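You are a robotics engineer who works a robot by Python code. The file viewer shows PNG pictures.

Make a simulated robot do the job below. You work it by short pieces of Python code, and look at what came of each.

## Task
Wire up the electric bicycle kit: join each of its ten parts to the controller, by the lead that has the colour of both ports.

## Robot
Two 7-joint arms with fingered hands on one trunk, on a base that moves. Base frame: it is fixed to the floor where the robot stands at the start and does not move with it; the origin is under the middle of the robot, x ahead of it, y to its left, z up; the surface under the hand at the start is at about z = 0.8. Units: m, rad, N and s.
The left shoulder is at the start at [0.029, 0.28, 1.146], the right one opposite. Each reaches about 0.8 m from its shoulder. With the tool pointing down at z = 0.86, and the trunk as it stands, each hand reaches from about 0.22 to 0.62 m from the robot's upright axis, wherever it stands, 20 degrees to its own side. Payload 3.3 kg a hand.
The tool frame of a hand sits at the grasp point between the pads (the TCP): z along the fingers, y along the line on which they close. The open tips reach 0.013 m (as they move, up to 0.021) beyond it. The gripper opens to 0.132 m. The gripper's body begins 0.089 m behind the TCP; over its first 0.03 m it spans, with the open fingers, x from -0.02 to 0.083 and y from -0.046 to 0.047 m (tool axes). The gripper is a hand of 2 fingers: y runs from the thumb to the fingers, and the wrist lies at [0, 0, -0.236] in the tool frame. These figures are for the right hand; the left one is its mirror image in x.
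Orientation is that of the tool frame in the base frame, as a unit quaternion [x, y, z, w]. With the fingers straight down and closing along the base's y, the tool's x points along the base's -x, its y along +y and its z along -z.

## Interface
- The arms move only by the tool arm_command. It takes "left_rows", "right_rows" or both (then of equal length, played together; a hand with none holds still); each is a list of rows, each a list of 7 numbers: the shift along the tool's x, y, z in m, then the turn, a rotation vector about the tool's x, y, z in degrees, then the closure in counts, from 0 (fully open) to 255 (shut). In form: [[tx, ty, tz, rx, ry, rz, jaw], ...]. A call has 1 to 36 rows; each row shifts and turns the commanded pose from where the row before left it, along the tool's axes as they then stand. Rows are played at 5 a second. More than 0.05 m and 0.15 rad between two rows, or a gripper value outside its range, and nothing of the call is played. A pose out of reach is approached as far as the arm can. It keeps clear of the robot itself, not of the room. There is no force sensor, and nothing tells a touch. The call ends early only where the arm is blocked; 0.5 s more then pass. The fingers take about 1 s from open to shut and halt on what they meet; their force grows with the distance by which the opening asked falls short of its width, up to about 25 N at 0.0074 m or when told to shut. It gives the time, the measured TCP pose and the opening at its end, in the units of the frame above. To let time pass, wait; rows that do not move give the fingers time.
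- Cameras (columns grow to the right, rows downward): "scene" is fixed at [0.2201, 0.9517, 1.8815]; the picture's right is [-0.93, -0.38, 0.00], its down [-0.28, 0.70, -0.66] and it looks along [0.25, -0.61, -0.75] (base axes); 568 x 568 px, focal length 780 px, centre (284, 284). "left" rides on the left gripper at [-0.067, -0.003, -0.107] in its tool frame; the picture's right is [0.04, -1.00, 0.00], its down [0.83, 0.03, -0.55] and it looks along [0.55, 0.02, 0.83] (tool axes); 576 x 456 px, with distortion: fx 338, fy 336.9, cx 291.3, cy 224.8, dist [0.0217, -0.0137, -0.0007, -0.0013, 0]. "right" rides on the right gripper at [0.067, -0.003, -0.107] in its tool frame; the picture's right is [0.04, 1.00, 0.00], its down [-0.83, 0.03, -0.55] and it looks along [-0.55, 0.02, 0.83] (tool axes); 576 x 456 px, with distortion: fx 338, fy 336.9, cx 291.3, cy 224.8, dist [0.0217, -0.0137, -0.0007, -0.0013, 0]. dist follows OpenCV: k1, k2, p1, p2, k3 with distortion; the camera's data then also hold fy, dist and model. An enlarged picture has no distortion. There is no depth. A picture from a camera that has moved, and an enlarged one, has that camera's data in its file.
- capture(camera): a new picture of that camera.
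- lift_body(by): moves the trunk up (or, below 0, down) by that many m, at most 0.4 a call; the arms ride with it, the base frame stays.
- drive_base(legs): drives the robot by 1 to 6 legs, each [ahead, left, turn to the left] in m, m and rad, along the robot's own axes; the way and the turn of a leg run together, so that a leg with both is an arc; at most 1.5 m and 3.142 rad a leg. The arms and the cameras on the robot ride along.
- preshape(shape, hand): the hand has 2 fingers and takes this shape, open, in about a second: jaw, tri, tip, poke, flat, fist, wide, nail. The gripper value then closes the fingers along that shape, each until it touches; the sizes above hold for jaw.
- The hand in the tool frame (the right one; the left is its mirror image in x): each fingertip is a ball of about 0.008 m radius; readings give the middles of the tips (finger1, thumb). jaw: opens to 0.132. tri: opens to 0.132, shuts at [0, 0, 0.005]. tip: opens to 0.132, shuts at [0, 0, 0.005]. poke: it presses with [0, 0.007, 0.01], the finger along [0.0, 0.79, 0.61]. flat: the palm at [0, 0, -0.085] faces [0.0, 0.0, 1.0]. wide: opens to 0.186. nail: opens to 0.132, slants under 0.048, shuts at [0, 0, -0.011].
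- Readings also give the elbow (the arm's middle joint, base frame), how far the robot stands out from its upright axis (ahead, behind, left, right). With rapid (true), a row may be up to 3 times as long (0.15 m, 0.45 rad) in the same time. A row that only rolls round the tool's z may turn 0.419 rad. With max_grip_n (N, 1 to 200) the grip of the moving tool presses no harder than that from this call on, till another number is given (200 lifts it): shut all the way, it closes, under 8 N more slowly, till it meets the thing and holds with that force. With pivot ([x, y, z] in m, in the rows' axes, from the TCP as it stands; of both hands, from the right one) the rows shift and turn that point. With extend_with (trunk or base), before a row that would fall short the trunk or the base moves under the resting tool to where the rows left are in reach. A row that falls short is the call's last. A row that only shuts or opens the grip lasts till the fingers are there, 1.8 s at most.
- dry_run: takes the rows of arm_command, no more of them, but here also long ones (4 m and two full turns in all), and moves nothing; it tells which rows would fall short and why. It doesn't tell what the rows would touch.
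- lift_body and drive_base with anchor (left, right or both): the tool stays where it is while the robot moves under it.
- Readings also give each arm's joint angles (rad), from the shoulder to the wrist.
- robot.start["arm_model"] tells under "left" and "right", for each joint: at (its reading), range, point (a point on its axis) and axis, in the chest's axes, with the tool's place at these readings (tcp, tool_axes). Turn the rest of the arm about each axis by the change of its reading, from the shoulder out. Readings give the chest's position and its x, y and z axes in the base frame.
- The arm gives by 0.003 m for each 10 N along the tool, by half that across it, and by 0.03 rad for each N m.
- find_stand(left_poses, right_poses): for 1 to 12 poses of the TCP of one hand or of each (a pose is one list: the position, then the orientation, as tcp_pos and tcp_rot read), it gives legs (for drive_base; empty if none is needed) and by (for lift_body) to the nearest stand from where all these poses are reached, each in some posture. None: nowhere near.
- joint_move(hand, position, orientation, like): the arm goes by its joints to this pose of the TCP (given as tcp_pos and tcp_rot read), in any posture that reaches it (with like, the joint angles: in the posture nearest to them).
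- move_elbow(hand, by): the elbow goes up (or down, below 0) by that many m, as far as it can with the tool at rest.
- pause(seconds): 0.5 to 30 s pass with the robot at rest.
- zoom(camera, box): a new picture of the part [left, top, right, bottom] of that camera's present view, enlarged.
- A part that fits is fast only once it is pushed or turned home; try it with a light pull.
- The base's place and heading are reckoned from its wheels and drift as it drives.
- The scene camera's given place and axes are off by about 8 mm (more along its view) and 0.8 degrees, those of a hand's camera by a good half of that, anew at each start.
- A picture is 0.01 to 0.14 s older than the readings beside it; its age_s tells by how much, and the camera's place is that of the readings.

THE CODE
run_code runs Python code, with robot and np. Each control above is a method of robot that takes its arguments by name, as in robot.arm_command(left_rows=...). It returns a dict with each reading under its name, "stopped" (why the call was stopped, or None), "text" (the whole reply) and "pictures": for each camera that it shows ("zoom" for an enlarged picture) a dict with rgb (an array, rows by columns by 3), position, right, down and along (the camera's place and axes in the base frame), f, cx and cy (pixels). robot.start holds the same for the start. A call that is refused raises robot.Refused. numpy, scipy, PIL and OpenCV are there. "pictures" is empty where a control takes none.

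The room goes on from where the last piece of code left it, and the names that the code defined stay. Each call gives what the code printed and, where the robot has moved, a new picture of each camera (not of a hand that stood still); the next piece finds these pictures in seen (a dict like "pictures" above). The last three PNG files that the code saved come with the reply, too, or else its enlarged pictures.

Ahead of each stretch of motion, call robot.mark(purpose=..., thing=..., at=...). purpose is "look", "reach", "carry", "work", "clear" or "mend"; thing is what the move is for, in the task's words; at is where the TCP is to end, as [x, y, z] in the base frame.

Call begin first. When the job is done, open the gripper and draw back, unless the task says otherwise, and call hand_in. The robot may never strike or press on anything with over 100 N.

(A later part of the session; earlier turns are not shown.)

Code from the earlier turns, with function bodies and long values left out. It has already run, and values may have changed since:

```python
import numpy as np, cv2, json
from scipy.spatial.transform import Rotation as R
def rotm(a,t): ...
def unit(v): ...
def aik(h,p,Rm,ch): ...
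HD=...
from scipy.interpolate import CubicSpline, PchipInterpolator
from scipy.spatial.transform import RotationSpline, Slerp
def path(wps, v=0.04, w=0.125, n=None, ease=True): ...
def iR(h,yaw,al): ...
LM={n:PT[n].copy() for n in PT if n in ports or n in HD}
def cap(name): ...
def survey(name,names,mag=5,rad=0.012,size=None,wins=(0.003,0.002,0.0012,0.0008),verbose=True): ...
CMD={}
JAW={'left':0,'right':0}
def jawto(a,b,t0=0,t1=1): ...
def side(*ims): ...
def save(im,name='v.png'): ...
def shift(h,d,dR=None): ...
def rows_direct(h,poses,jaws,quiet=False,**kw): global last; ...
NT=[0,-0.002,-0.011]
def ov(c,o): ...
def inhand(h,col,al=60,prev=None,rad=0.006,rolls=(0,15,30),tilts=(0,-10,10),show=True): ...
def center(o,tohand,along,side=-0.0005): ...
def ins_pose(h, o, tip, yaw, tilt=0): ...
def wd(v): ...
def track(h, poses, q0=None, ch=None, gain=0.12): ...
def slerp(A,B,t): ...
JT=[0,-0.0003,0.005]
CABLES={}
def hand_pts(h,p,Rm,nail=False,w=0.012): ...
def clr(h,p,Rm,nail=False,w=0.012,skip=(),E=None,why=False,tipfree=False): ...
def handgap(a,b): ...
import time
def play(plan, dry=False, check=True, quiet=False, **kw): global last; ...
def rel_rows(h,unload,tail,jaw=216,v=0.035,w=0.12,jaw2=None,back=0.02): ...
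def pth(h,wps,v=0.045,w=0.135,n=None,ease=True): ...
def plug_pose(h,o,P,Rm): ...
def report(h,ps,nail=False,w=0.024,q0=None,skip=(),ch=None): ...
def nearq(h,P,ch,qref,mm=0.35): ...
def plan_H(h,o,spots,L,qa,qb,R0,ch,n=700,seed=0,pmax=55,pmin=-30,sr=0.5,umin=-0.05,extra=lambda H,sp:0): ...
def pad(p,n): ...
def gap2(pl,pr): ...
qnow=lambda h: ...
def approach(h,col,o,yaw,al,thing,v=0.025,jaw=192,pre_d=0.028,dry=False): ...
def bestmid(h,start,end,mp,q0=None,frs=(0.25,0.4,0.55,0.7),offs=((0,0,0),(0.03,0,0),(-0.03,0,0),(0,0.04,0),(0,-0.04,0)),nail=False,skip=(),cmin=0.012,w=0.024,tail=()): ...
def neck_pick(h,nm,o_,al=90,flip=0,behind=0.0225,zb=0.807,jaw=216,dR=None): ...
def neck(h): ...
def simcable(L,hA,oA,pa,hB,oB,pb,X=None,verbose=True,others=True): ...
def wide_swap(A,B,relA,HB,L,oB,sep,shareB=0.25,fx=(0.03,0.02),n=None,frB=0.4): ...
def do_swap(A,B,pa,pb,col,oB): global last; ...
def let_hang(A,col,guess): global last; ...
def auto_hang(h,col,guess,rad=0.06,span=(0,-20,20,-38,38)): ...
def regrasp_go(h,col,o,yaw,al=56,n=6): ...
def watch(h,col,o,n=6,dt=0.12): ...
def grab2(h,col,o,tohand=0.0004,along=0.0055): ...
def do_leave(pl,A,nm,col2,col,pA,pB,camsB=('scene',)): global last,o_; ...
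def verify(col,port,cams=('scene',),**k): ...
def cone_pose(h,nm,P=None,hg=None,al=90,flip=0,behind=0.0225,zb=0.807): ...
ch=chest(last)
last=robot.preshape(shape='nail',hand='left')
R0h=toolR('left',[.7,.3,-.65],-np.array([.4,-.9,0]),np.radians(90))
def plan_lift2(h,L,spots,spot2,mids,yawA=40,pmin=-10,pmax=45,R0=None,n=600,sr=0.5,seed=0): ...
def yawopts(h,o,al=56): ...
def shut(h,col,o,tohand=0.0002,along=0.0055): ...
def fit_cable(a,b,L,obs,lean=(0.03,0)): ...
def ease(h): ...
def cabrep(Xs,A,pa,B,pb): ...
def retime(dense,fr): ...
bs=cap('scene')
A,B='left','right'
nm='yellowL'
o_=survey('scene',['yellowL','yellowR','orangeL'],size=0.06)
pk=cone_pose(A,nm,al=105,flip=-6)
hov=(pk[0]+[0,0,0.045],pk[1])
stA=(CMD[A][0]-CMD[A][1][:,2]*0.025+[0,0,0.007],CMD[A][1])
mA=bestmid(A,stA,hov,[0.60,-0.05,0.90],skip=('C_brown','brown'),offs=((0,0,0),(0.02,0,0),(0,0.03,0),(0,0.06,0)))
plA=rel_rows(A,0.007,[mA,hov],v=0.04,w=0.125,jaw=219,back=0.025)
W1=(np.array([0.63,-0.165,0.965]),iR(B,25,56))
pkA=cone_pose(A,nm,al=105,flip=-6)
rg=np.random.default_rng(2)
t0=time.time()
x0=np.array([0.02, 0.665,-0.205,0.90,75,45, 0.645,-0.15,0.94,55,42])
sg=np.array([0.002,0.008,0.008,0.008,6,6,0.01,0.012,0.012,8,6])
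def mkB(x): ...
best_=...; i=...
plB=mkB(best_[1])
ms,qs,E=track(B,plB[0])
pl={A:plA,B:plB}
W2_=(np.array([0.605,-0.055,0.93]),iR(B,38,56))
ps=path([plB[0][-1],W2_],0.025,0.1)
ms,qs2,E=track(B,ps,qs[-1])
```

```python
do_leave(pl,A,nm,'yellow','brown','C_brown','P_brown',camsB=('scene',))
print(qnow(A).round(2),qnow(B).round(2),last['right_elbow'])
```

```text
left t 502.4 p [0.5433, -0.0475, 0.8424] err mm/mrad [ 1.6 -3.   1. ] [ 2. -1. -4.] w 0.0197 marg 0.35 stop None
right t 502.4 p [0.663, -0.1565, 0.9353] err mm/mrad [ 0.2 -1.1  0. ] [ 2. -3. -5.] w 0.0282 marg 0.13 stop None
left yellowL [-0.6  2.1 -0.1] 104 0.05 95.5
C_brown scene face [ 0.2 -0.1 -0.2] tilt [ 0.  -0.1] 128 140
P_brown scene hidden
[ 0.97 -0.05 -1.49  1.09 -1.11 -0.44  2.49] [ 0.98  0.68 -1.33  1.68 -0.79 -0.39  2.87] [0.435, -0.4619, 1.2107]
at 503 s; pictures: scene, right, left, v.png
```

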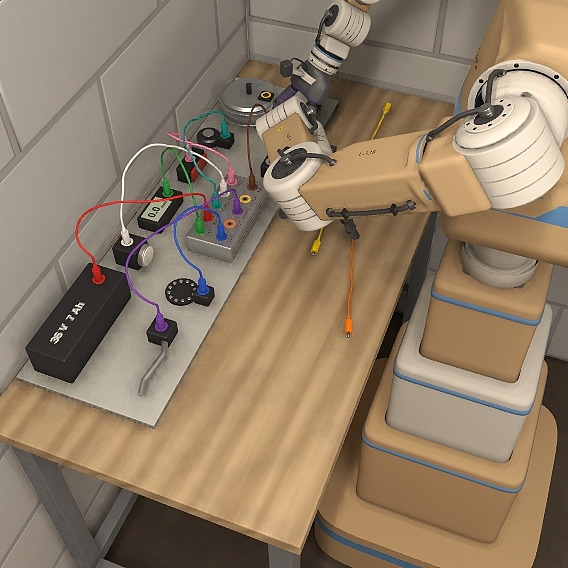

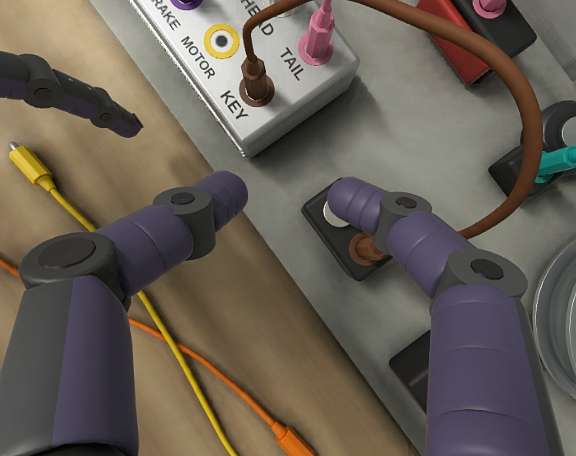

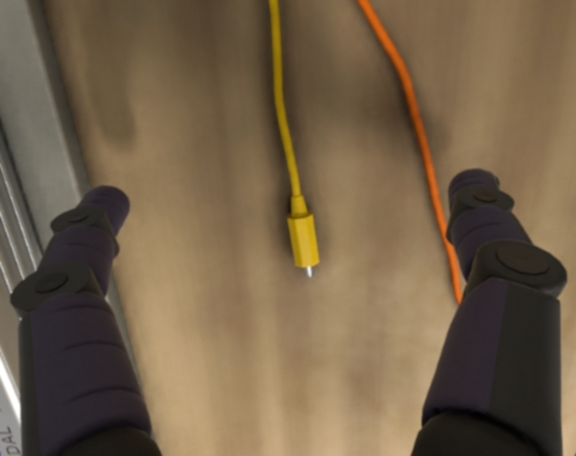

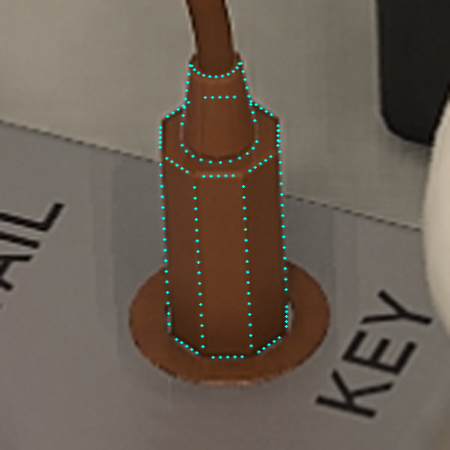

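```python
robot.mark(purpose='reach',thing='yellow lead',at=[float(x) for x in pkA[0]])
neck_pick(A,nm,o_,al=103,flip=-6,zb=0.8075);ease(A);print(qnow(A).round(2))
```

```text
left t 506.2 p [0.5436, -0.0448, 0.7979] err mm/mrad [ 1.9 -1.7  1.1] [-3. -7. -3.] w 0.0044 marg 0.27 stop None
left t 507.2 p [0.5447, -0.0448, 0.8005] err mm/mrad [ 3.  -1.7  1.5] [ 2. -5.  0.] w 0.0001 marg 0.27 stop None
[ 0.92 -0.13 -1.56  0.88 -1.   -0.41  2.37]
at 507 s; pictures: scene, left, v.png
```

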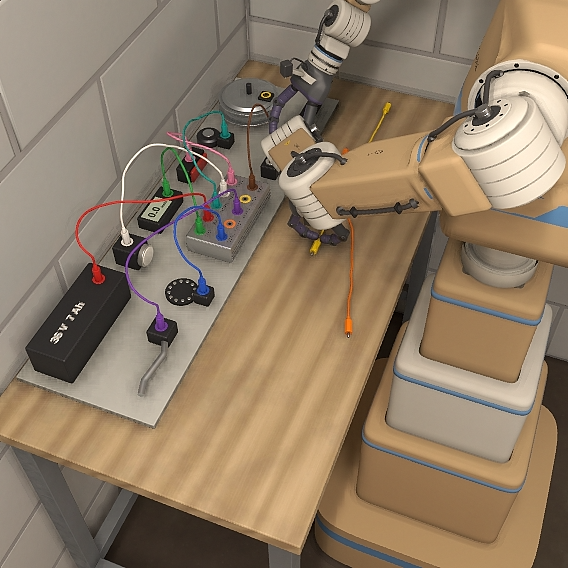

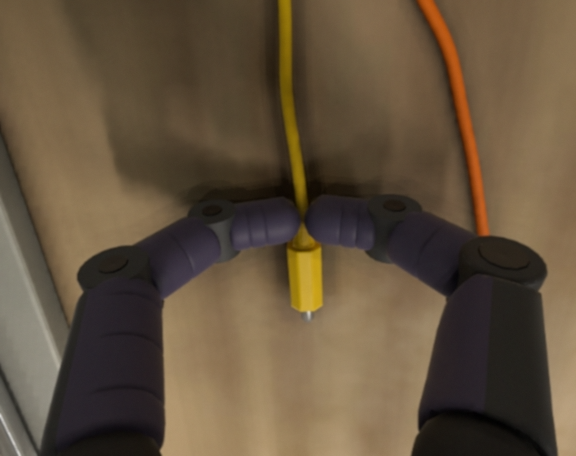

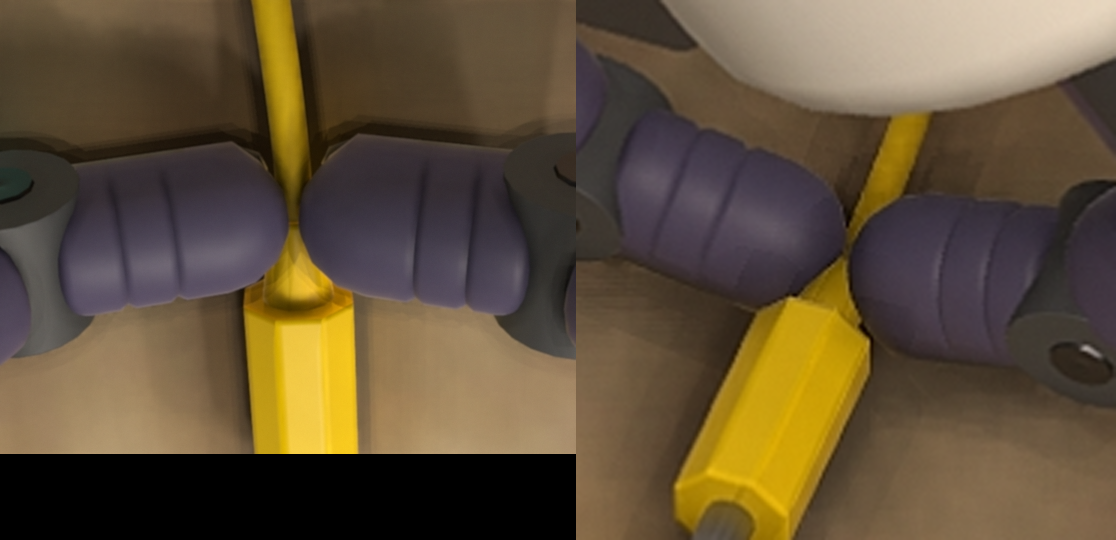

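```python
L=0.465;col='yellow';spot2=np.array([0.585,0.08,0.88])
psA,spot1=plan_lift2(A,L,([0.595,0.05,0.87],[0.61,0.08,0.875]),spot2,[0.545,0.11,1.08],R0=R0h,pmin=15,n=800,sr=0.35)
print([np.round(p[0],3).tolist() for p in psA][::2])
ms,qs,E=track(A,psA);print(ms.round(2))
W2_=(np.array([0.61,-0.045,0.93]),iR(B,38,56));pB=pth(B,[W2_],n=8);nA=len(psA);psB=[CMD[B]]*(nA-6)+pB
def dragcheck2(A,psA,far,L,B,psB):
    far=np.array(far,float);out=[]
    for x,y in zip(pad(psA,len(psB)),psB):
        Y,rr=hand_pts(B,*y,w=0.03);t=x[0]+x[1]@NT;dz=t[2]-0.807;Le=L-0.03
        r=np.sqrt(max(1e-6,Le**2-dz**2));d=(far-t)*[1,1,0];n=np.linalg.norm(d)
        if n>r: far=np.r_[(t+d/n*r)[:2],0.807]
        if dz>Le: far=t-[0.05,0.02,Le]
        X=t+np.linspace(0,1,30)[:,None]*(far-t)
        out.append((far[:2].round(2).tolist(),round(float((np.linalg.norm(X[:,None]-Y[None],axis=2)-rr).min())*1e3)))
    print(out)
dragcheck2(A,psA,LM['yellowR'],L,B,psB);report(B,pB,w=0.033);print(gap2(psA,psB));play({A:(psA,None),B:(psB,jawto(JAW[B],192,0.7,0.9))},dry=True)
```

```text
H [0.656 0.064 1.281] z [ 0.4  -0.92  0.03] a [ 0.66  0.27 -0.7 ] spot [0.61 0.05 0.87] [ 0.92  0.95 -0.94  2.05 -0.24  0.15  2.06] m 0.46
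left mid [0.545 0.11  1.08 ] margin 0.36 clear 50
left 22 rows, margin 0.30 at 1 clear (28.3, 'table') at 0 end [ 0.96  0.97 -1.    2.05 -0.2   0.15  2.07]
gap 66
24 rows; ok
[[0.542, -0.043, 0.803], [0.542, -0.043, 0.826], [0.542, -0.028, 0.893], [0.542, -0.003, 0.927], [0.542, 0.02, 0.95], [0.543, 0.044, 0.971], [0.543, 0.067, 0.993], [0.544, 0.092, 1.022], [0.545, 0.11, 1.083], [0.57, 0.102, 1.151], [0.608, 0.088, 1.211], [0.648, 0.068, 1.27]]
[0.28 0.29 0.31 0.3  0.3  0.38 0.5  0.56 0.49 0.45 0.44 0.45 0.49 0.53
 0.57 0.6  0.52 0.43 0.38 0.36 0.37 0.39 0.44 0.46]
[([0.54, -0.48], 150), ([0.54, -0.48], 145), ([0.54, -0.47], 136), ([0.54, -0.47], 114), ([0.54, -0.45], 101), ([0.54, -0.43], 95), ([0.54, -0.41], 92), ([0.54, -0.4], 90), ([0.54, -0.38], 89), ([0.54, -0.36], 89), ([0.54, -0.35], 89), ([0.54, -0.33], 90), ([0.54, -0.32], 90), ([0.54, -0.3], 91), ([0.54, -0.28], 92), ([0.54, -0.25], 94), ([0.54, -0.22], 95), ([0.54, -0.19], 95), ([0.54, -0.16], 90), ([0.55, -0.12], 80), ([0.56, -0.06], 80), ([0.6, 0.04], 124), ([0.59, 0.06], 115), ([0.6, 0.05], 95), ([0.6, 0.05], 80), ([0.6, 0.05], 74)]
right 8 rows, margin 0.18 at 0 clear (26.5, 'cab_brown') at 0 end [ 0.32  0.45 -1.14  1.85  0.12 -0.73  2.14]
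66
26 rows; ok
at 507 s; pictures: scene
```

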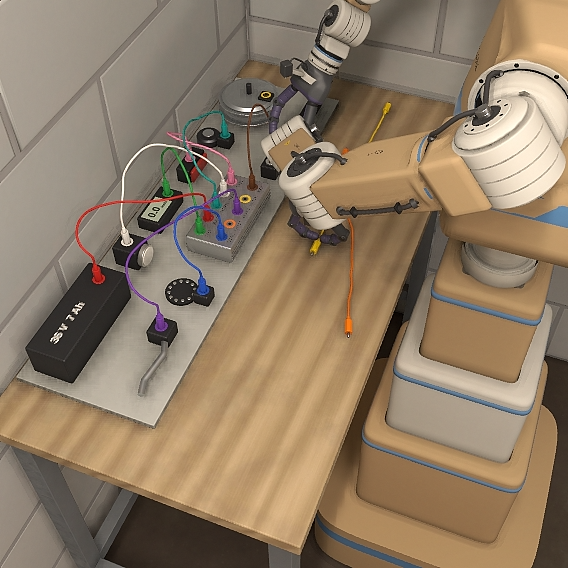

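```python
psB=[CMD[B]]*(nA-3)+pB
robot.mark(purpose='carry',thing='yellow lead',at=[float(x) for x in psA[-1][0]])
play({A:(psA,None),B:(psB,jawto(JAW[B],192,0.75,0.92))});time.sleep(2.9)
im=robot.capture(camera=B)['pictures'][B]['rgb']
oB=auto_hang(B,col,spot1-[0,0.02,0],span=(0,-18,18));save(side(im,oB['im']));print(oB['P'].round(4),oB['F'][:,0].round(2));yawopts(B,oB)
```

```text
left t 514.1 p [0.6543, 0.0603, 1.2818] err mm/mrad [-1.5 -3.6  0.4] [ -1. -11.   2.] w 0.0001 marg 0.43 stop None
right t 514.1 p [0.6104, -0.0459, 0.9281] err mm/mrad [ 0.4 -0.9 -1.9] [ 1. -1. -6.] w 0.0305 marg 0.66 stop None
   [0.6187 0.0479 0.8699] [0.6 0.3] 116 167
   [0.619  0.0485 0.8692] [ 0.2 -0.6] 106 167
   [0.6194 0.0488 0.8641] [ 5.8 15.6] 82 128
along 58.3 tohand -59.6 side -72.4 mm; alpha 55.4 sidetilt 0.0 roll -1.0; n 127/167 rms 0.10
[0.6187 0.0479 0.8699] [ 0.01  0.01 -1.  ]
ask -10 yaw -8 z [ 0.83 -0.12 -0.55] None m -1.00 (44.2, 'ctl')
ask 30 yaw 37 z [ 0.67  0.5  -0.55] [ 0.59  0.15 -1.65  1.39  0.4  -0.68  2.4 ] m 0.55 (34.5, 'ctl')
ask 70 yaw 81 z [ 0.13  0.82 -0.55] [ 0.92  0.2  -1.67  1.05 -0.28  0.23  2.39] m 0.60 (25.9, 'ctl')
at 518 s; pictures: scene, right, left, v.png
```

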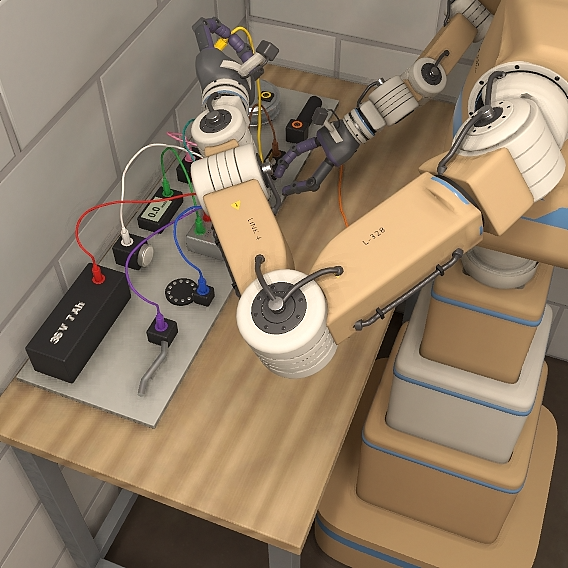

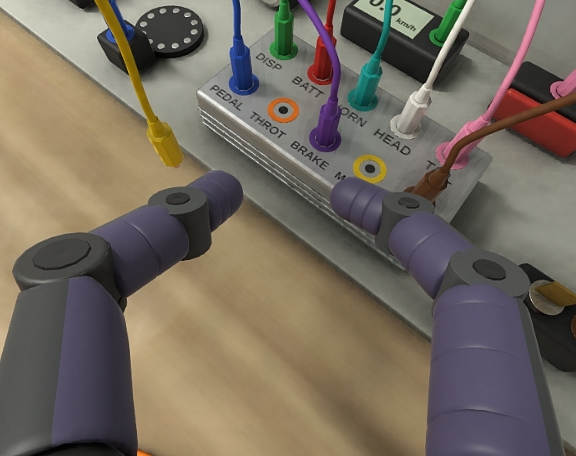

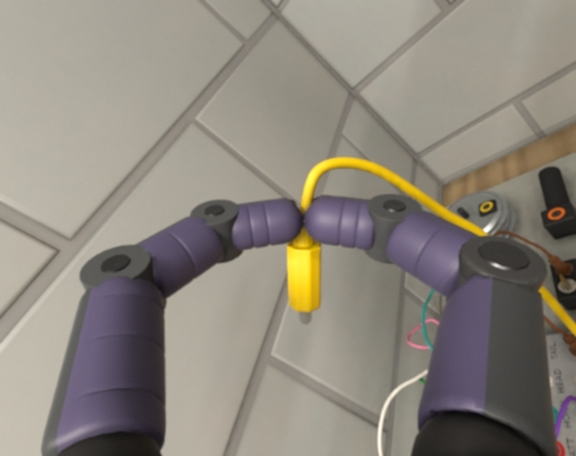

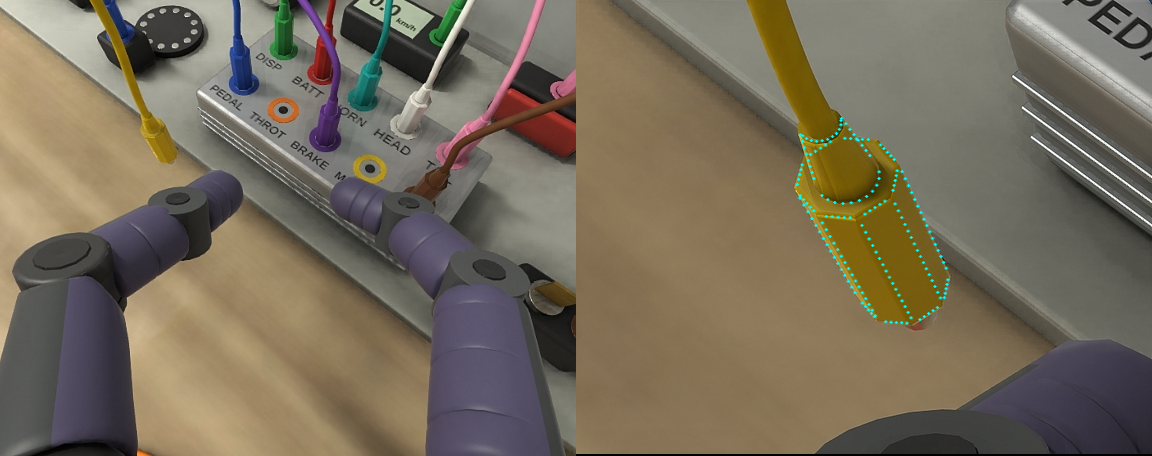

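```python
oB=approach(B,col,oB,37,54,'yellow lead')
```

```text
right 7 rows, margin 0.54 at 6 clear (34.5, 'ctl') at 6 end [ 0.48  0.14 -1.45  1.41  0.32 -0.68  2.24]
right t 519.7 p [0.6138, 0.0456, 0.877] err mm/mrad [-0.1 -1.3 -1.3] [-2.  0.  0.] w 0.0305 marg 0.55 stop None
[0.6197 0.0376 0.8699] tilt [ 0.9 -0.3] along 5.1 tohand 4.3 side 6.4 mm; alpha 54.3 sidetilt 0.6 roll -2.5; n 109/148 rms 0.09 [148]
[0.6195 0.0375 0.8704] tilt [ 1.4 -0.1] along 4.6 tohand 4.6 side 6.3 mm; alpha 53.7 sidetilt 0.8 roll -2.2; n 111/148 rms 0.09 [148]
at 520 s; pictures: scene, right, v.png
```

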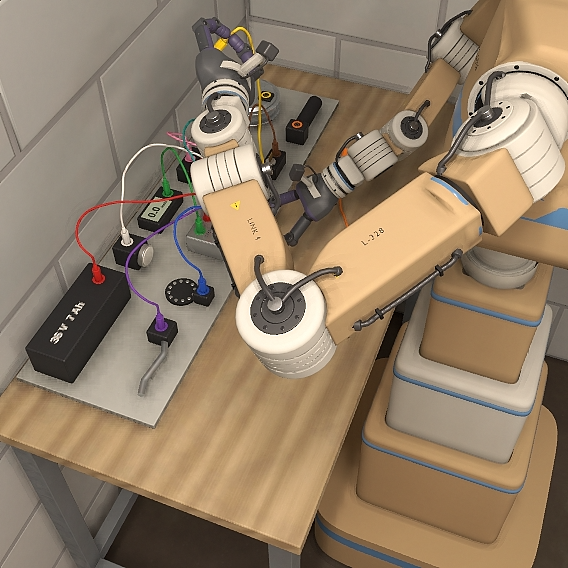

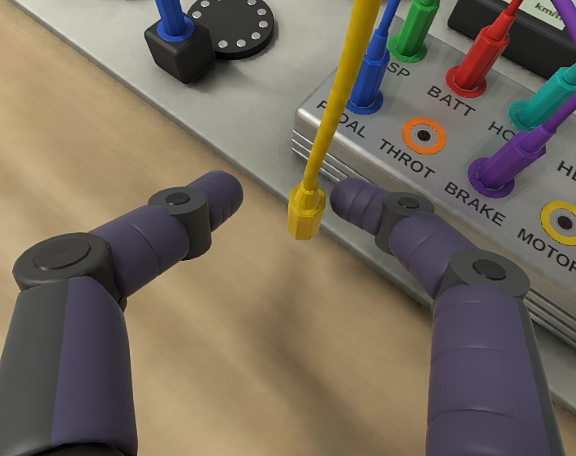

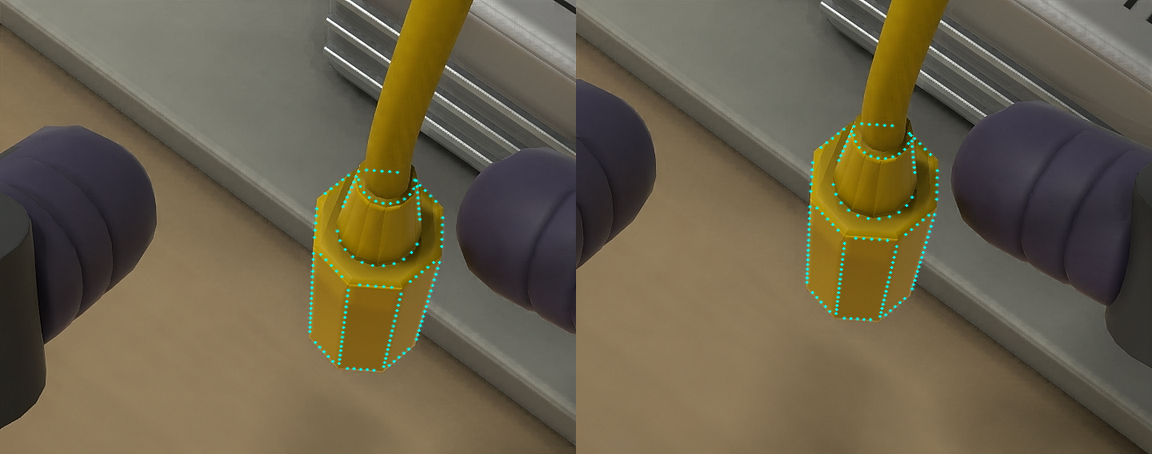

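```python
oB=grab2(B,col,oB,tohand=0.0007,along=0.0062);save(side(ov(oB['c'],oB)))
```

```text
sway 0.0 mm; along 6.4 tohand 1.6 side 0.8 mm; alpha 54.5 sidetilt 1.1 roll -2.7; n 117/148 rms 0.09
right t 521.7 p [0.6167, 0.0355, 0.8783] err mm/mrad [ 1.9 -2.5 -1.6] [-2.  0.  0.] w 0.0086 marg 0.58 stop None
right along 5.7 tohand 1.9 side 0.7 mm; alpha 53.4 sidetilt -0.2 roll 0.3; n 124/138 rms 0.08
at 522 s; pictures: scene, right, v.png
```

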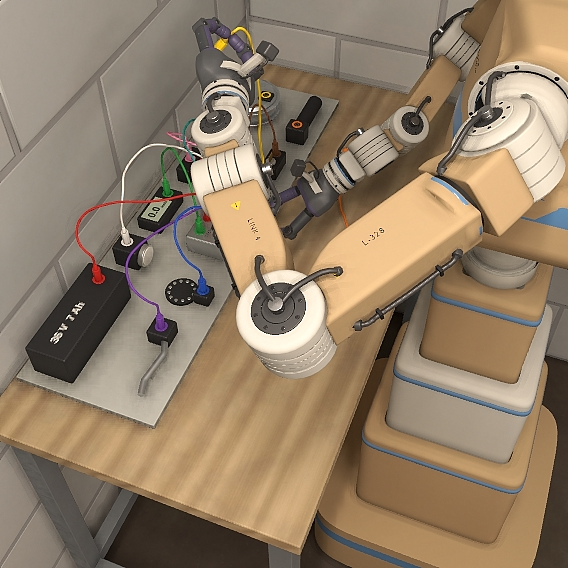

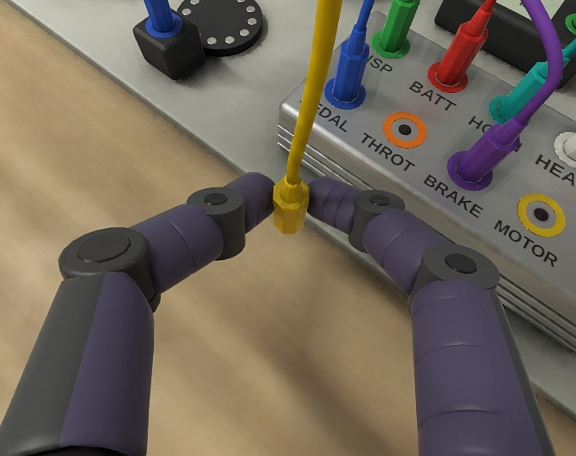

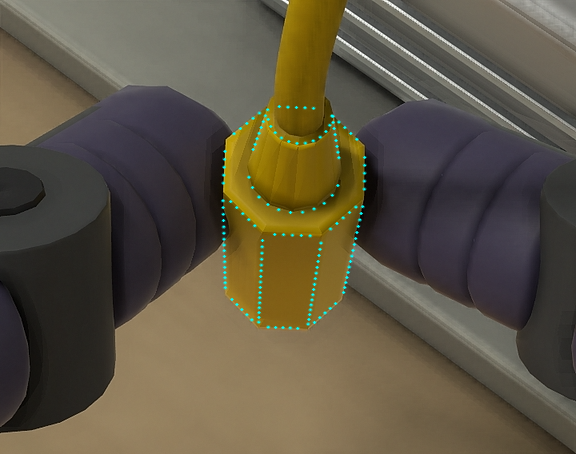

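```python
def exA(H,sp):
    r=plug_pose(A,neck(A),sp+[0,0,0.015],iR(A,35,72));return -10*max(0,0.03-min(clr(A,*r,w=0.132),clr(A,*r,nail=True)))
hv=ins_pose(B,oB,LM['P_yellow']+[0,0,0.022],-15);qhv,m=nearq(B,hv,ch,qnow(B),0.3);print(qhv.round(2),m)
HB,spot2,qB=plan_H(B,oB,([0.56,0.04,0.875],[0.585,0.12,0.89]),L,qnow(B),qhv,iR(B,55,70),ch,pmax=62,pmin=37,n=900,sr=0.35,umin=0.1,extra=exA)
relA=plug_pose(A,neck(A),spot2+[0,0,0.015],iR(A,35,72));print(relA[0].round(3),nearq(A,relA,ch,qnow(A),0.3),clr(A,*relA,w=0.132,why=True))
pa,pb,Xs=wide_swap(A,B,relA,HB,L,oB,0.32,fx=(0.02,0.01),shareB=0.15)
print([np.round(p[0],3).tolist() for p in pa][::3]);print([np.round(p[0],3).tolist() for p in pb][::3])
ms,qs,E=track(B,pb);print(E[:,1].round(2),[round(float(aik(B,*x,ch)[1][:,1].min()),2) for x in pb]);cabrep(Xs,A,pa,B,pb)
```

```text
[ 0.48  0.54 -0.9   1.37  0.24 -0.85  2.57] 0.4325876615282045
H [0.631 0.103 1.28 ] z [ 0.31  0.83 -0.46] a [ 0.76  0.08 -0.65] spot [0.575 0.098 0.877] [ 1.63  0.25 -1.28  1.76 -0.8  -0.21  2.34] m 0.65
[0.585 0.092 0.911] (array([ 0.0725177 ,  0.65048705, -1.14780087,  1.757361  ,  0.44185778,
       -0.12547757,  2.04759708]), 0.755908996547729) (51.8, 'cab_blue')
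left 21 rows, margin 0.46 at 0 clear (79.7, 'cab_blue') at 18 end [ 0.07  0.64 -1.15  1.75  0.44 -0.13  2.04]
right 21 rows, margin 0.48 at 10 clear (41.6, 'ctl') at 0 end [ 1.59  0.25 -1.23  1.76 -0.84 -0.22  2.32]
gap 217 dist [0.39, 0.35, 0.31, 0.29, 0.3, 0.31, 0.3, 0.29, 0.31, 0.34, 0.37]
21 rows; ok
  cable: {'left cam': (62, 20), 'right cam': (25, 3), 'slack': (-3, 0)}
[[0.656, 0.078, 1.279], [0.655, 0.176, 1.247], [0.653, 0.264, 1.193], [0.644, 0.337, 1.121], [0.625, 0.31, 1.03], [0.605, 0.232, 0.964], [0.59, 0.139, 0.921]]
[[0.616, 0.035, 0.889], [0.625, 0.02, 0.961], [0.631, 0.021, 1.034], [0.633, 0.027, 1.102], [0.634, 0.041, 1.152], [0.634, 0.061, 1.204], [0.632, 0.089, 1.256]]
[-0.33 -0.34 -0.36 -0.37 -0.38 -0.39 -0.39 -0.4  -0.4  -0.4  -0.4  -0.39
 -0.39 -0.39 -0.38 -0.38 -0.37 -0.36 -0.35 -0.34 -0.34] [-0.33, -0.35, -0.36, -0.37, -0.38, -0.39, -0.39, -0.4, -0.4, -0.4, -0.4, -0.4, -0.4, -0.39, -0.39, -0.38, -0.38, -0.37, -0.36, -0.35, -0.35]
[(100, 29, 390), (100, 28, 380), (99, 25, 356), (98, 25, 335), (96, 27, 316), (95, 29, 301), (93, 35, 291), (92, 41, 287), (92, 48, 290), (92, 57, 299), (92, 64, 312), (91, 68, 317), (86, 69, 309), (81, 70, 301), (74, 72, 297), (69, 74, 298), (64, 75, 304), (65, 76, 315), (65, 77, 330), (64, 79, 348), (62, 83, 369), (63, 85, 378)]
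at 522 s; pictures: scene
```

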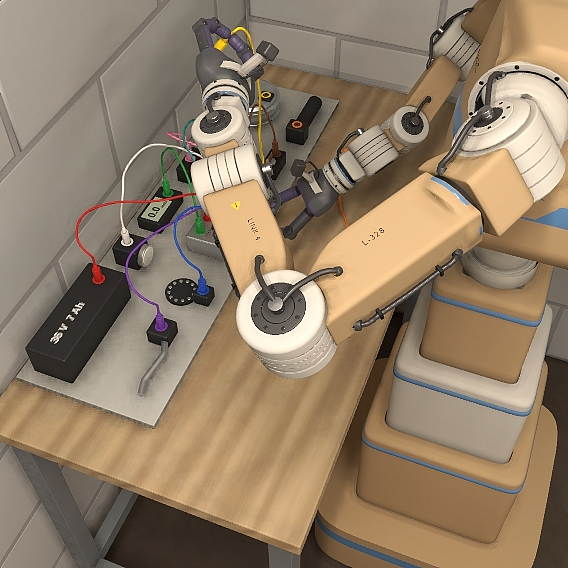

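```python
def round_swap(A,B,relA,HB,L,oB,r,n=22,yB=0.015,fx=(0.02,0.01),frB=0.4):
    sg=1 if A=='left' else -1;th=np.linspace(0,np.pi,9)[1:-1];a0,b0=CMD[A][0],CMD[B][0];wa=[];wb=[]
    for t in th:
        f=(1-np.cos(t))/2;s_=np.sin(t)
        pb_=b0+(HB[0]-b0)*f+[fx[1]*s_,-sg*yB*s_,0];pa_=a0+(relA[0]-a0)*f+[fx[0]*s_,0,0];pa_[1]=pb_[1]+(a0-b0)[1]*(1-f)*(1-s_)+(relA[0]-HB[0])[1]*f*(1-s_)+sg*r*s_
        wa.append((pa_,slerp(CMD[A][1],relA[1],t/np.pi)));wb.append((pb_,slerp(CMD[B][1],HB[1],np.interp(t/np.pi,[0,0.5,1],[0,frB,1]))))
    def dens(h,w,e):
        W=[CMD[h]]+w+[e];P=CubicSpline(np.linspace(0,1,len(W)),[x[0] for x in W]);S=Slerp(np.linspace(0,1,len(W)),R.from_matrix([x[1] for x in W]))
        k=np.arange(n)+0.5;wt=np.minimum(1,np.minimum(k,n-k)/1.25);u=np.clip(np.cumsum(wt)/wt.sum(),0,1);return list(zip(P(u),S(u).as_matrix()))
    pa,pb=dens(A,wa,relA),dens(B,wb,HB)
    print('steps',[round(max(np.linalg.norm(a[0]-b[0]) for a,b in zip(p_[1:],p_[:-1])),3) for p_ in(pa,pb)])
    report(A,pa,nail=True);report(B,pb);print('gap',gap2(*((pa,pb) if A=='left' else (pb,pa))));play({A:(pa,None),B:(pb,None)},dry=True)
    Xs,w_=simcable(L,A,neck(A),[CMD[A]]+pa,B,oB,[CMD[B]]+pb);cabrep(Xs,A,pa,B,pb);return pa,pb,Xs
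from scipy.interpolate import CubicSpline
pa,pb,Xs=round_swap(A,B,relA,HB,L,oB,0.315,n=22,yB=0.05)
print([np.round(p[0],3).tolist() for p in pa][::3]);print([np.round(p[0],3).tolist() for p in pb][::3]);print([round(float(aik(B,*x,ch)[1][:,1].min()),2) for x in pb])
```

```text
steps [np.float64(0.041), np.float64(0.031)]
left 22 rows, margin 0.46 at 0 clear (78.0, 'cab_blue') at 19 end [ 0.19  0.68 -1.33  1.74  0.56 -0.15  2.11]
right 22 rows, margin 0.33 at 14 clear (36.3, 'ctl') at 0 end [ 1.52  0.22 -1.14  1.75 -0.92 -0.25  2.28]
gap 239
22 rows; ok
  cable: {'left cam': (63, 22), 'right cam': (29, 0), 'slack': (-5, 2)}
[(100, 29, 390), (101, 33, 391), (102, 40, 391), (103, 46, 387), (102, 50, 380), (102, 51, 370), (101, 52, 358), (100, 54, 346), (99, 55, 335), (97, 58, 326), (94, 61, 320), (93, 64, 317), (91, 68, 318), (89, 73, 322), (87, 77, 329), (85, 79, 337), (85, 82, 346), (83, 85, 355), (80, 87, 363), (77, 87, 370), (73, 87, 376), (66, 86, 378), (63, 84, 378)]
[[0.657, 0.078, 1.281], [0.661, 0.184, 1.257], [0.657, 0.273, 1.201], [0.645, 0.328, 1.124], [0.629, 0.333, 1.041], [0.611, 0.285, 0.969], [0.594, 0.189, 0.923], [0.585, 0.092, 0.911]]
[[0.615, 0.035, 0.88], [0.621, 0.018, 0.906], [0.627, 0.011, 0.966], [0.632, 0.016, 1.05], [0.635, 0.033, 1.14], [0.636, 0.057, 1.217], [0.634, 0.083, 1.267], [0.631, 0.103, 1.28]]
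[-0.32, -0.34, -0.35, -0.36, -0.37, -0.38, -0.39, -0.4, -0.4, -0.4, -0.4, -0.4, -0.4, -0.39, -0.39, -0.38, -0.38, -0.37, -0.37, -0.36, -0.35, -0.35]
at 522 s; pictures: scene
```

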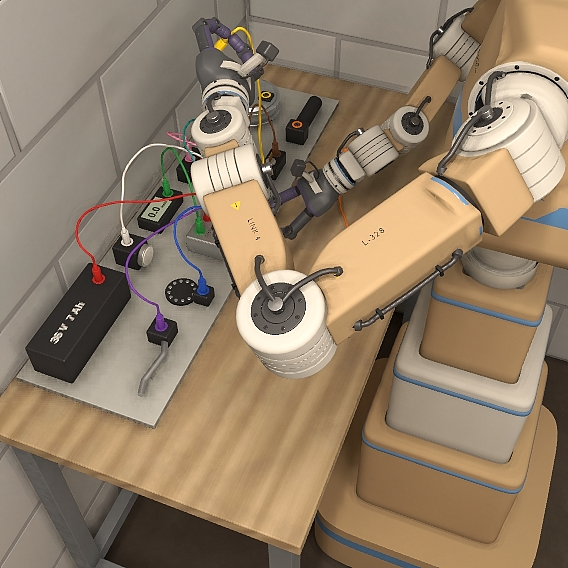

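```python
pb=[(x[0]+[0,0,0.014*np.sin(np.pi*min(1,((k+1)/12))**0.7)],x[1]) for k,x in enumerate(pb)]
Xs,w__=simcable(L,A,neck(A),[CMD[A]]+pa,B,oB,[CMD[B]]+pb);cabrep(Xs,A,pa,B,pb)
oB=do_swap(A,B,pa,pb,col,oB)
```

```text
cable: {'left cam': (63, 22), 'right cam': (29, 0), 'slack': (-3, 0)}
[(100, 29, 390), (100, 30, 384), (101, 36, 381), (101, 40, 375), (101, 44, 367), (100, 48, 359), (100, 50, 349), (99, 52, 339), (98, 54, 330), (96, 58, 323), (94, 61, 319), (93, 64, 317), (91, 68, 318), (89, 73, 322), (87, 77, 329), (85, 79, 337), (85, 82, 346), (83, 85, 355), (80, 87, 363), (77, 87, 370), (72, 87, 376), (66, 86, 378), (63, 84, 378)]
left t 527.3 p [0.5849, 0.0928, 0.9132] err mm/mrad [0.1 0.3 2.1] [ 2. -5. -4.] w 0.0001 marg 0.74 stop None
right t 527.3 p [0.6323, 0.1019, 1.2788] err mm/mrad [ 1.3 -1.4 -1.4] [-3.  4. -4.] w 0.0073 marg 0.60 stop None
right along 6.1 tohand 1.8 side 1.0 mm; alpha 55.2 sidetilt 0.3 roll 1.5; n 88/114 rms 0.09
at 528 s; pictures: scene, right, left, v.png
```

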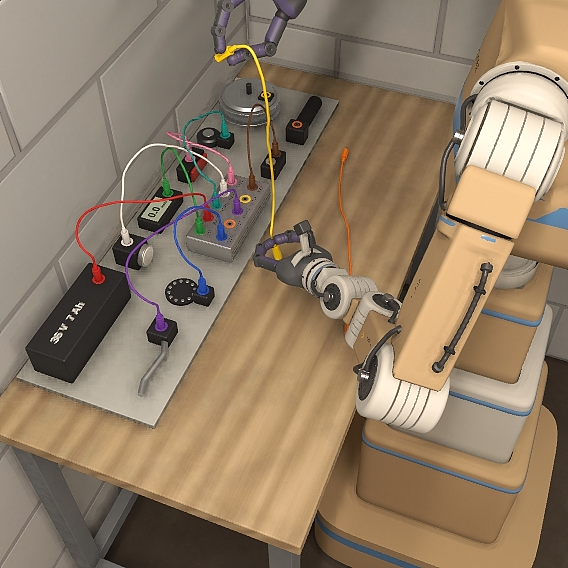

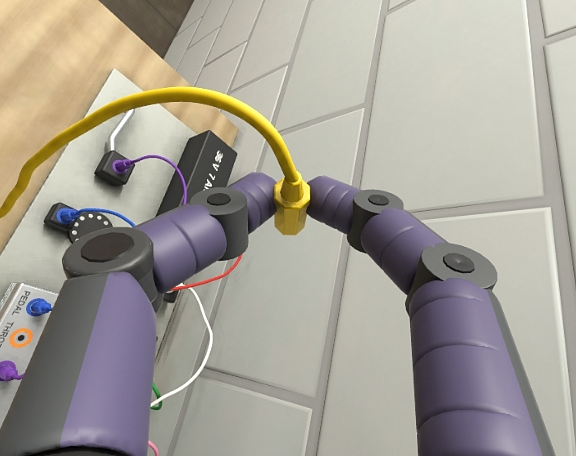

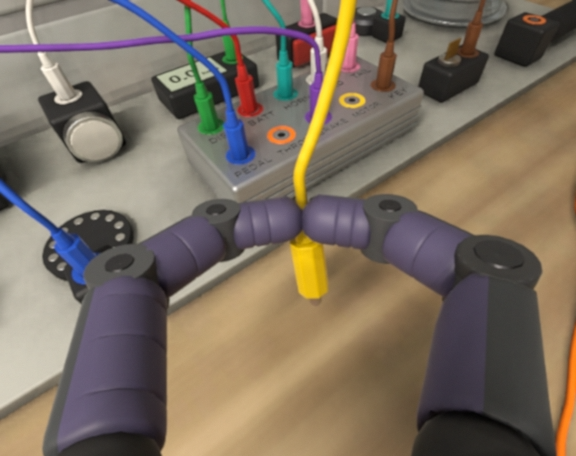

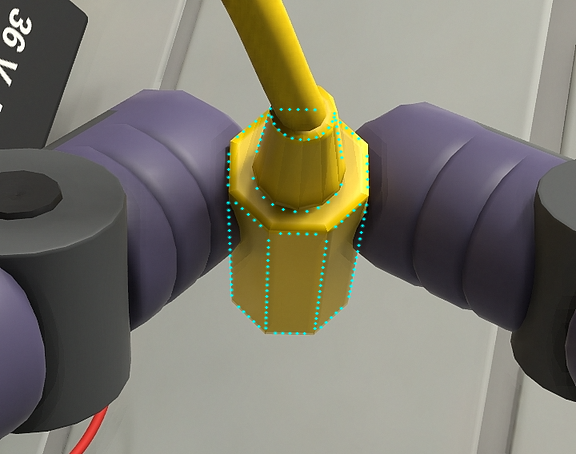

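```python
imv=verify('brown','P_brown',('scene',))
oA=let_hang(A,col,spot2+[0,0.025,0.0]);print(oA['P'].round(4));yawopts(A,oA,52)
save(side(oA['im'],*imv))
```

```text
P_brown scene face [ 0.3 -0.   0.3] tilt [-2.6 -0.9] 110 121
   [0.5904 0.1056 0.8812] [22.3 11.7] 113 169
   [0.5917 0.1059 0.8783] [23.9  7.1] 74 132
   [0.5901 0.1042 0.8828] [17.9 21.6] 73 121
along 30.1 tohand 17.3 side 12.7 mm; alpha 62.6 sidetilt 22.4 roll 1.8; n 138/169 rms 0.10
[0.5904 0.1056 0.8812]
ask -10 yaw -7 z [ 0.96  0.11 -0.25] [-0.06  0.02 -1.18  1.28  1.25 -0.1   1.68] m 0.22 (72.8, 'table')
ask 30 yaw 29 z [ 0.78 -0.43 -0.45] [ 0.21  0.67 -1.37  1.79  0.6  -0.39  1.66] m 0.72 (67.9, 'table')
ask 70 yaw 66 z [ 0.28 -0.65 -0.71] [ 0.81  0.82 -1.49  1.72 -0.4  -0.14  1.89] m 0.79 (68.6, 'ctl')
at 537 s; pictures: scene, left, v.png
```

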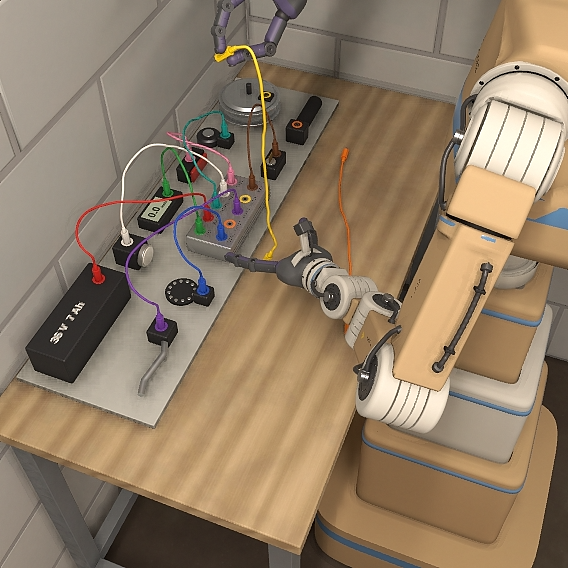

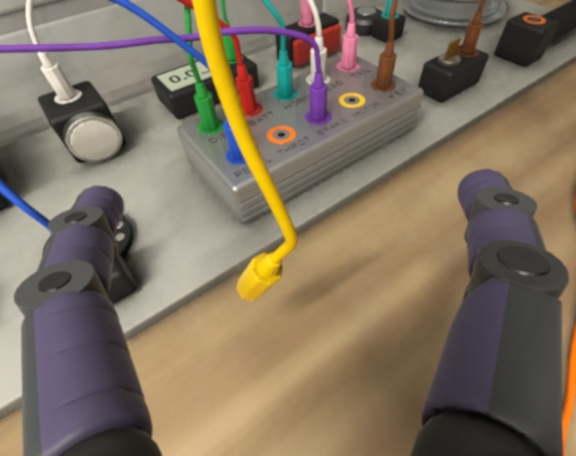

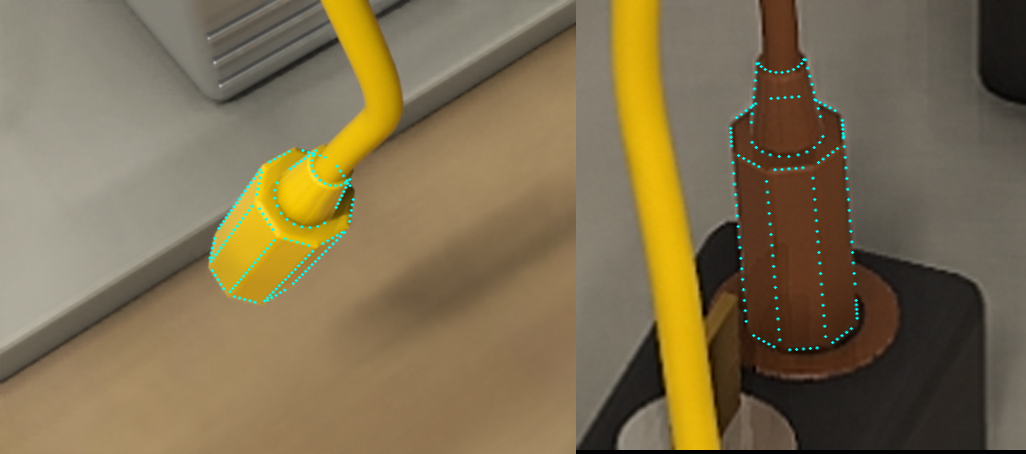

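```python
oA=regrasp_go(A,col,oA,29,al=56,n=7)
```

```text
left 7 rows, margin 0.76 at 2 clear (63.2, 'table') at 6 end [ 0.11  0.65 -1.23  1.75  0.52 -0.24  1.62]
left t 538.4 p [0.5821, 0.1062, 0.8893] err mm/mrad [-0.7 -2.4  1.1] [-3. -5. -5.] w 0.0396 marg 0.76 stop None
[0.5845 0.1099 0.8808] tilt [20.5 12.4] along 5.8 tohand 7.7 side -0.3 mm; alpha 57.9 sidetilt -0.4 roll -0.3; n 110/149 rms 0.10 [149]
[0.5846 0.1099 0.8807] tilt [20.4 12.5] along 5.9 tohand 7.6 side -0.4 mm; alpha 58.1 sidetilt -0.4 roll -0.6; n 107/148 rms 0.10 [148]
at 538 s; pictures: scene, left, v.png
```

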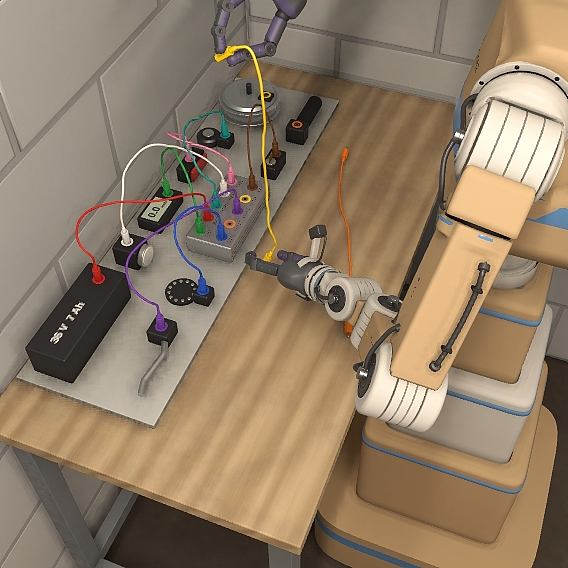

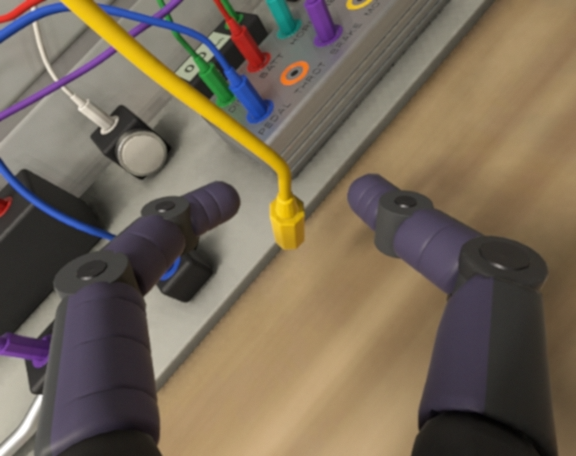

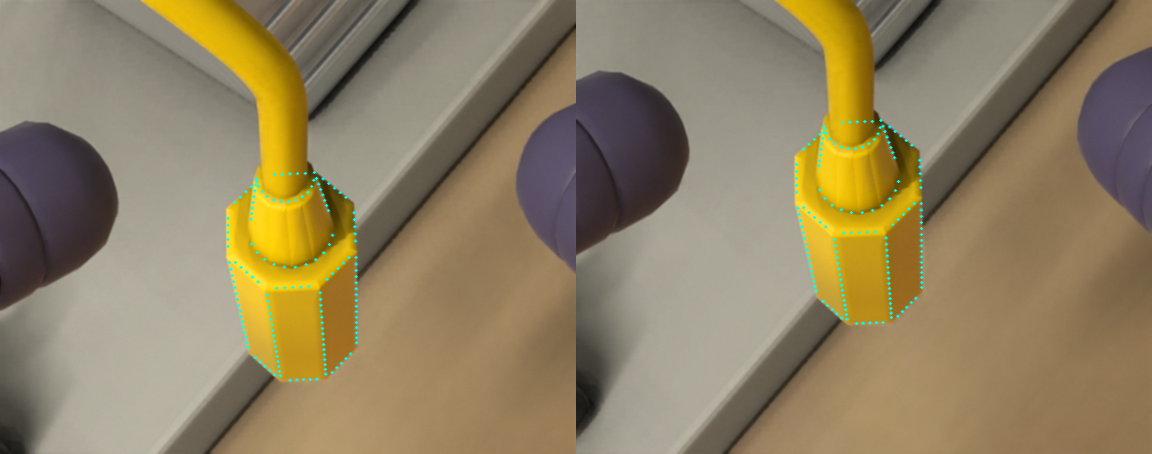

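```python
g=shift(A,center(oA,-0.0006,0.0068));a_=wd(oA['F'][:,0]);ax=unit(np.cross(g[1][:,2],a_));Rm=rotm(ax,np.radians(4))@g[1];g=(g[0]+g[1]@JT-Rm@JT,Rm)
rows_direct(A,[g,g],[207,207],quiet=True)
o,amp=watch(A,col,oA);d=center(o,-0.0006,0.0068);print(d*1e3)
if amp<0.0012 and np.linalg.norm(d)<0.005:
    oA=shut(A,col,o,-0.0006,0.0068)
    oB=inhand(B,col,prev=oB,rolls=(0,),tilts=(0,-10,10));save(side(ov(oA['c'],oA),ov(oB['c'],oB)))
```

```text
sway 1.3 mm; along 5.3 tohand 0.5 side -1.5 mm; alpha 53.8 sidetilt -0.3 roll -1.2; n 111/145 rms 0.10
[-1.86332693 -0.24289475  0.79503496]
at 540 s; pictures: scene, left, 2221_zoom.png, 2222_zoom.png, 2223_zoom.png
```

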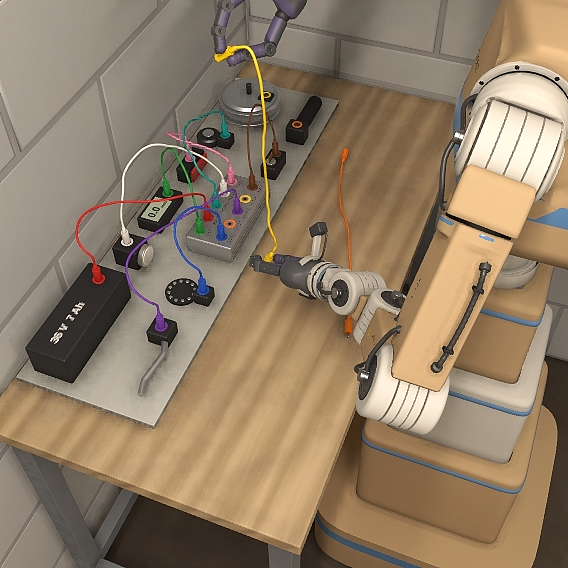

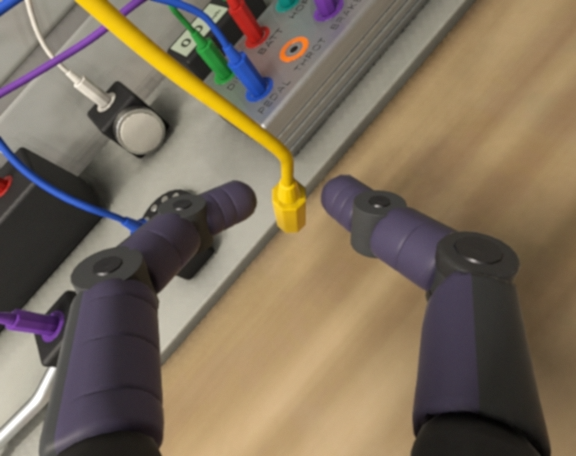

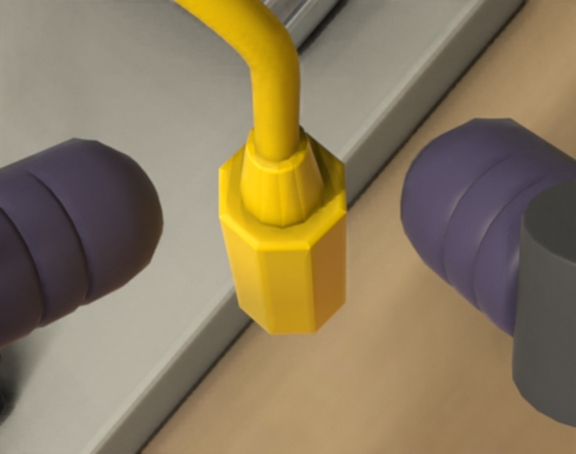

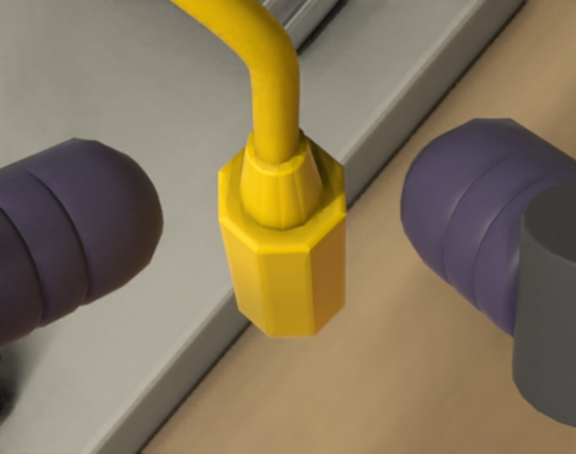

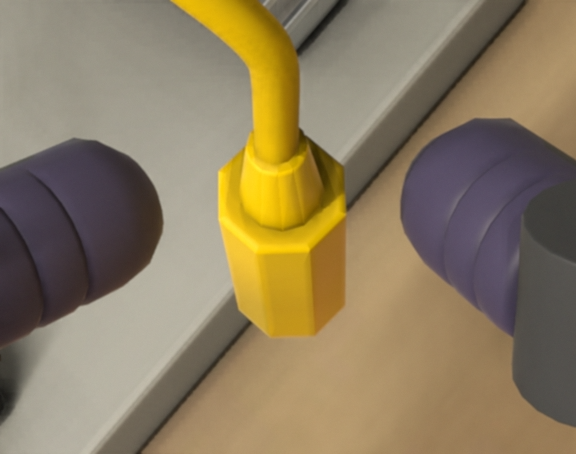

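```python
last=robot.pause(seconds=1.5)
o1,amp=watch(A,col,o,n=8);o1['P']=(o1['P']*2+o['P'])/3;d=center(o1,-0.0006,0.0068);print(d*1e3)
if amp<0.0014 and np.linalg.norm(d)<0.005:
    oA=shut(A,col,o1,-0.0006,0.0068)
    oB=inhand(B,col,prev=oB,rolls=(0,),tilts=(0,-10,10));save(side(ov(oA['c'],oA),ov(oB['c'],oB)))
```

```text
sway 0.0 mm; along 5.1 tohand 1.3 side -1.3 mm; alpha 53.8 sidetilt -0.3 roll -1.0; n 116/149 rms 0.09
[-2.23891803  0.23158038  0.90998762]
left t 543.2 p [0.5774, 0.1132, 0.89] err mm/mrad [ 1.9 -1.3  2. ] [-4. -7. -4.] w 0.0105 marg 0.70 stop None
left along 2.0 tohand 2.0 side 0.2 mm; alpha 52.8 sidetilt -0.2 roll -0.7; n 112/129 rms 0.08
right along 5.5 tohand 1.9 side 0.8 mm; alpha 57.3 sidetilt 1.5 roll 0.1; n 97/123 rms 0.09
at 544 s; pictures: scene, left, v.png
```

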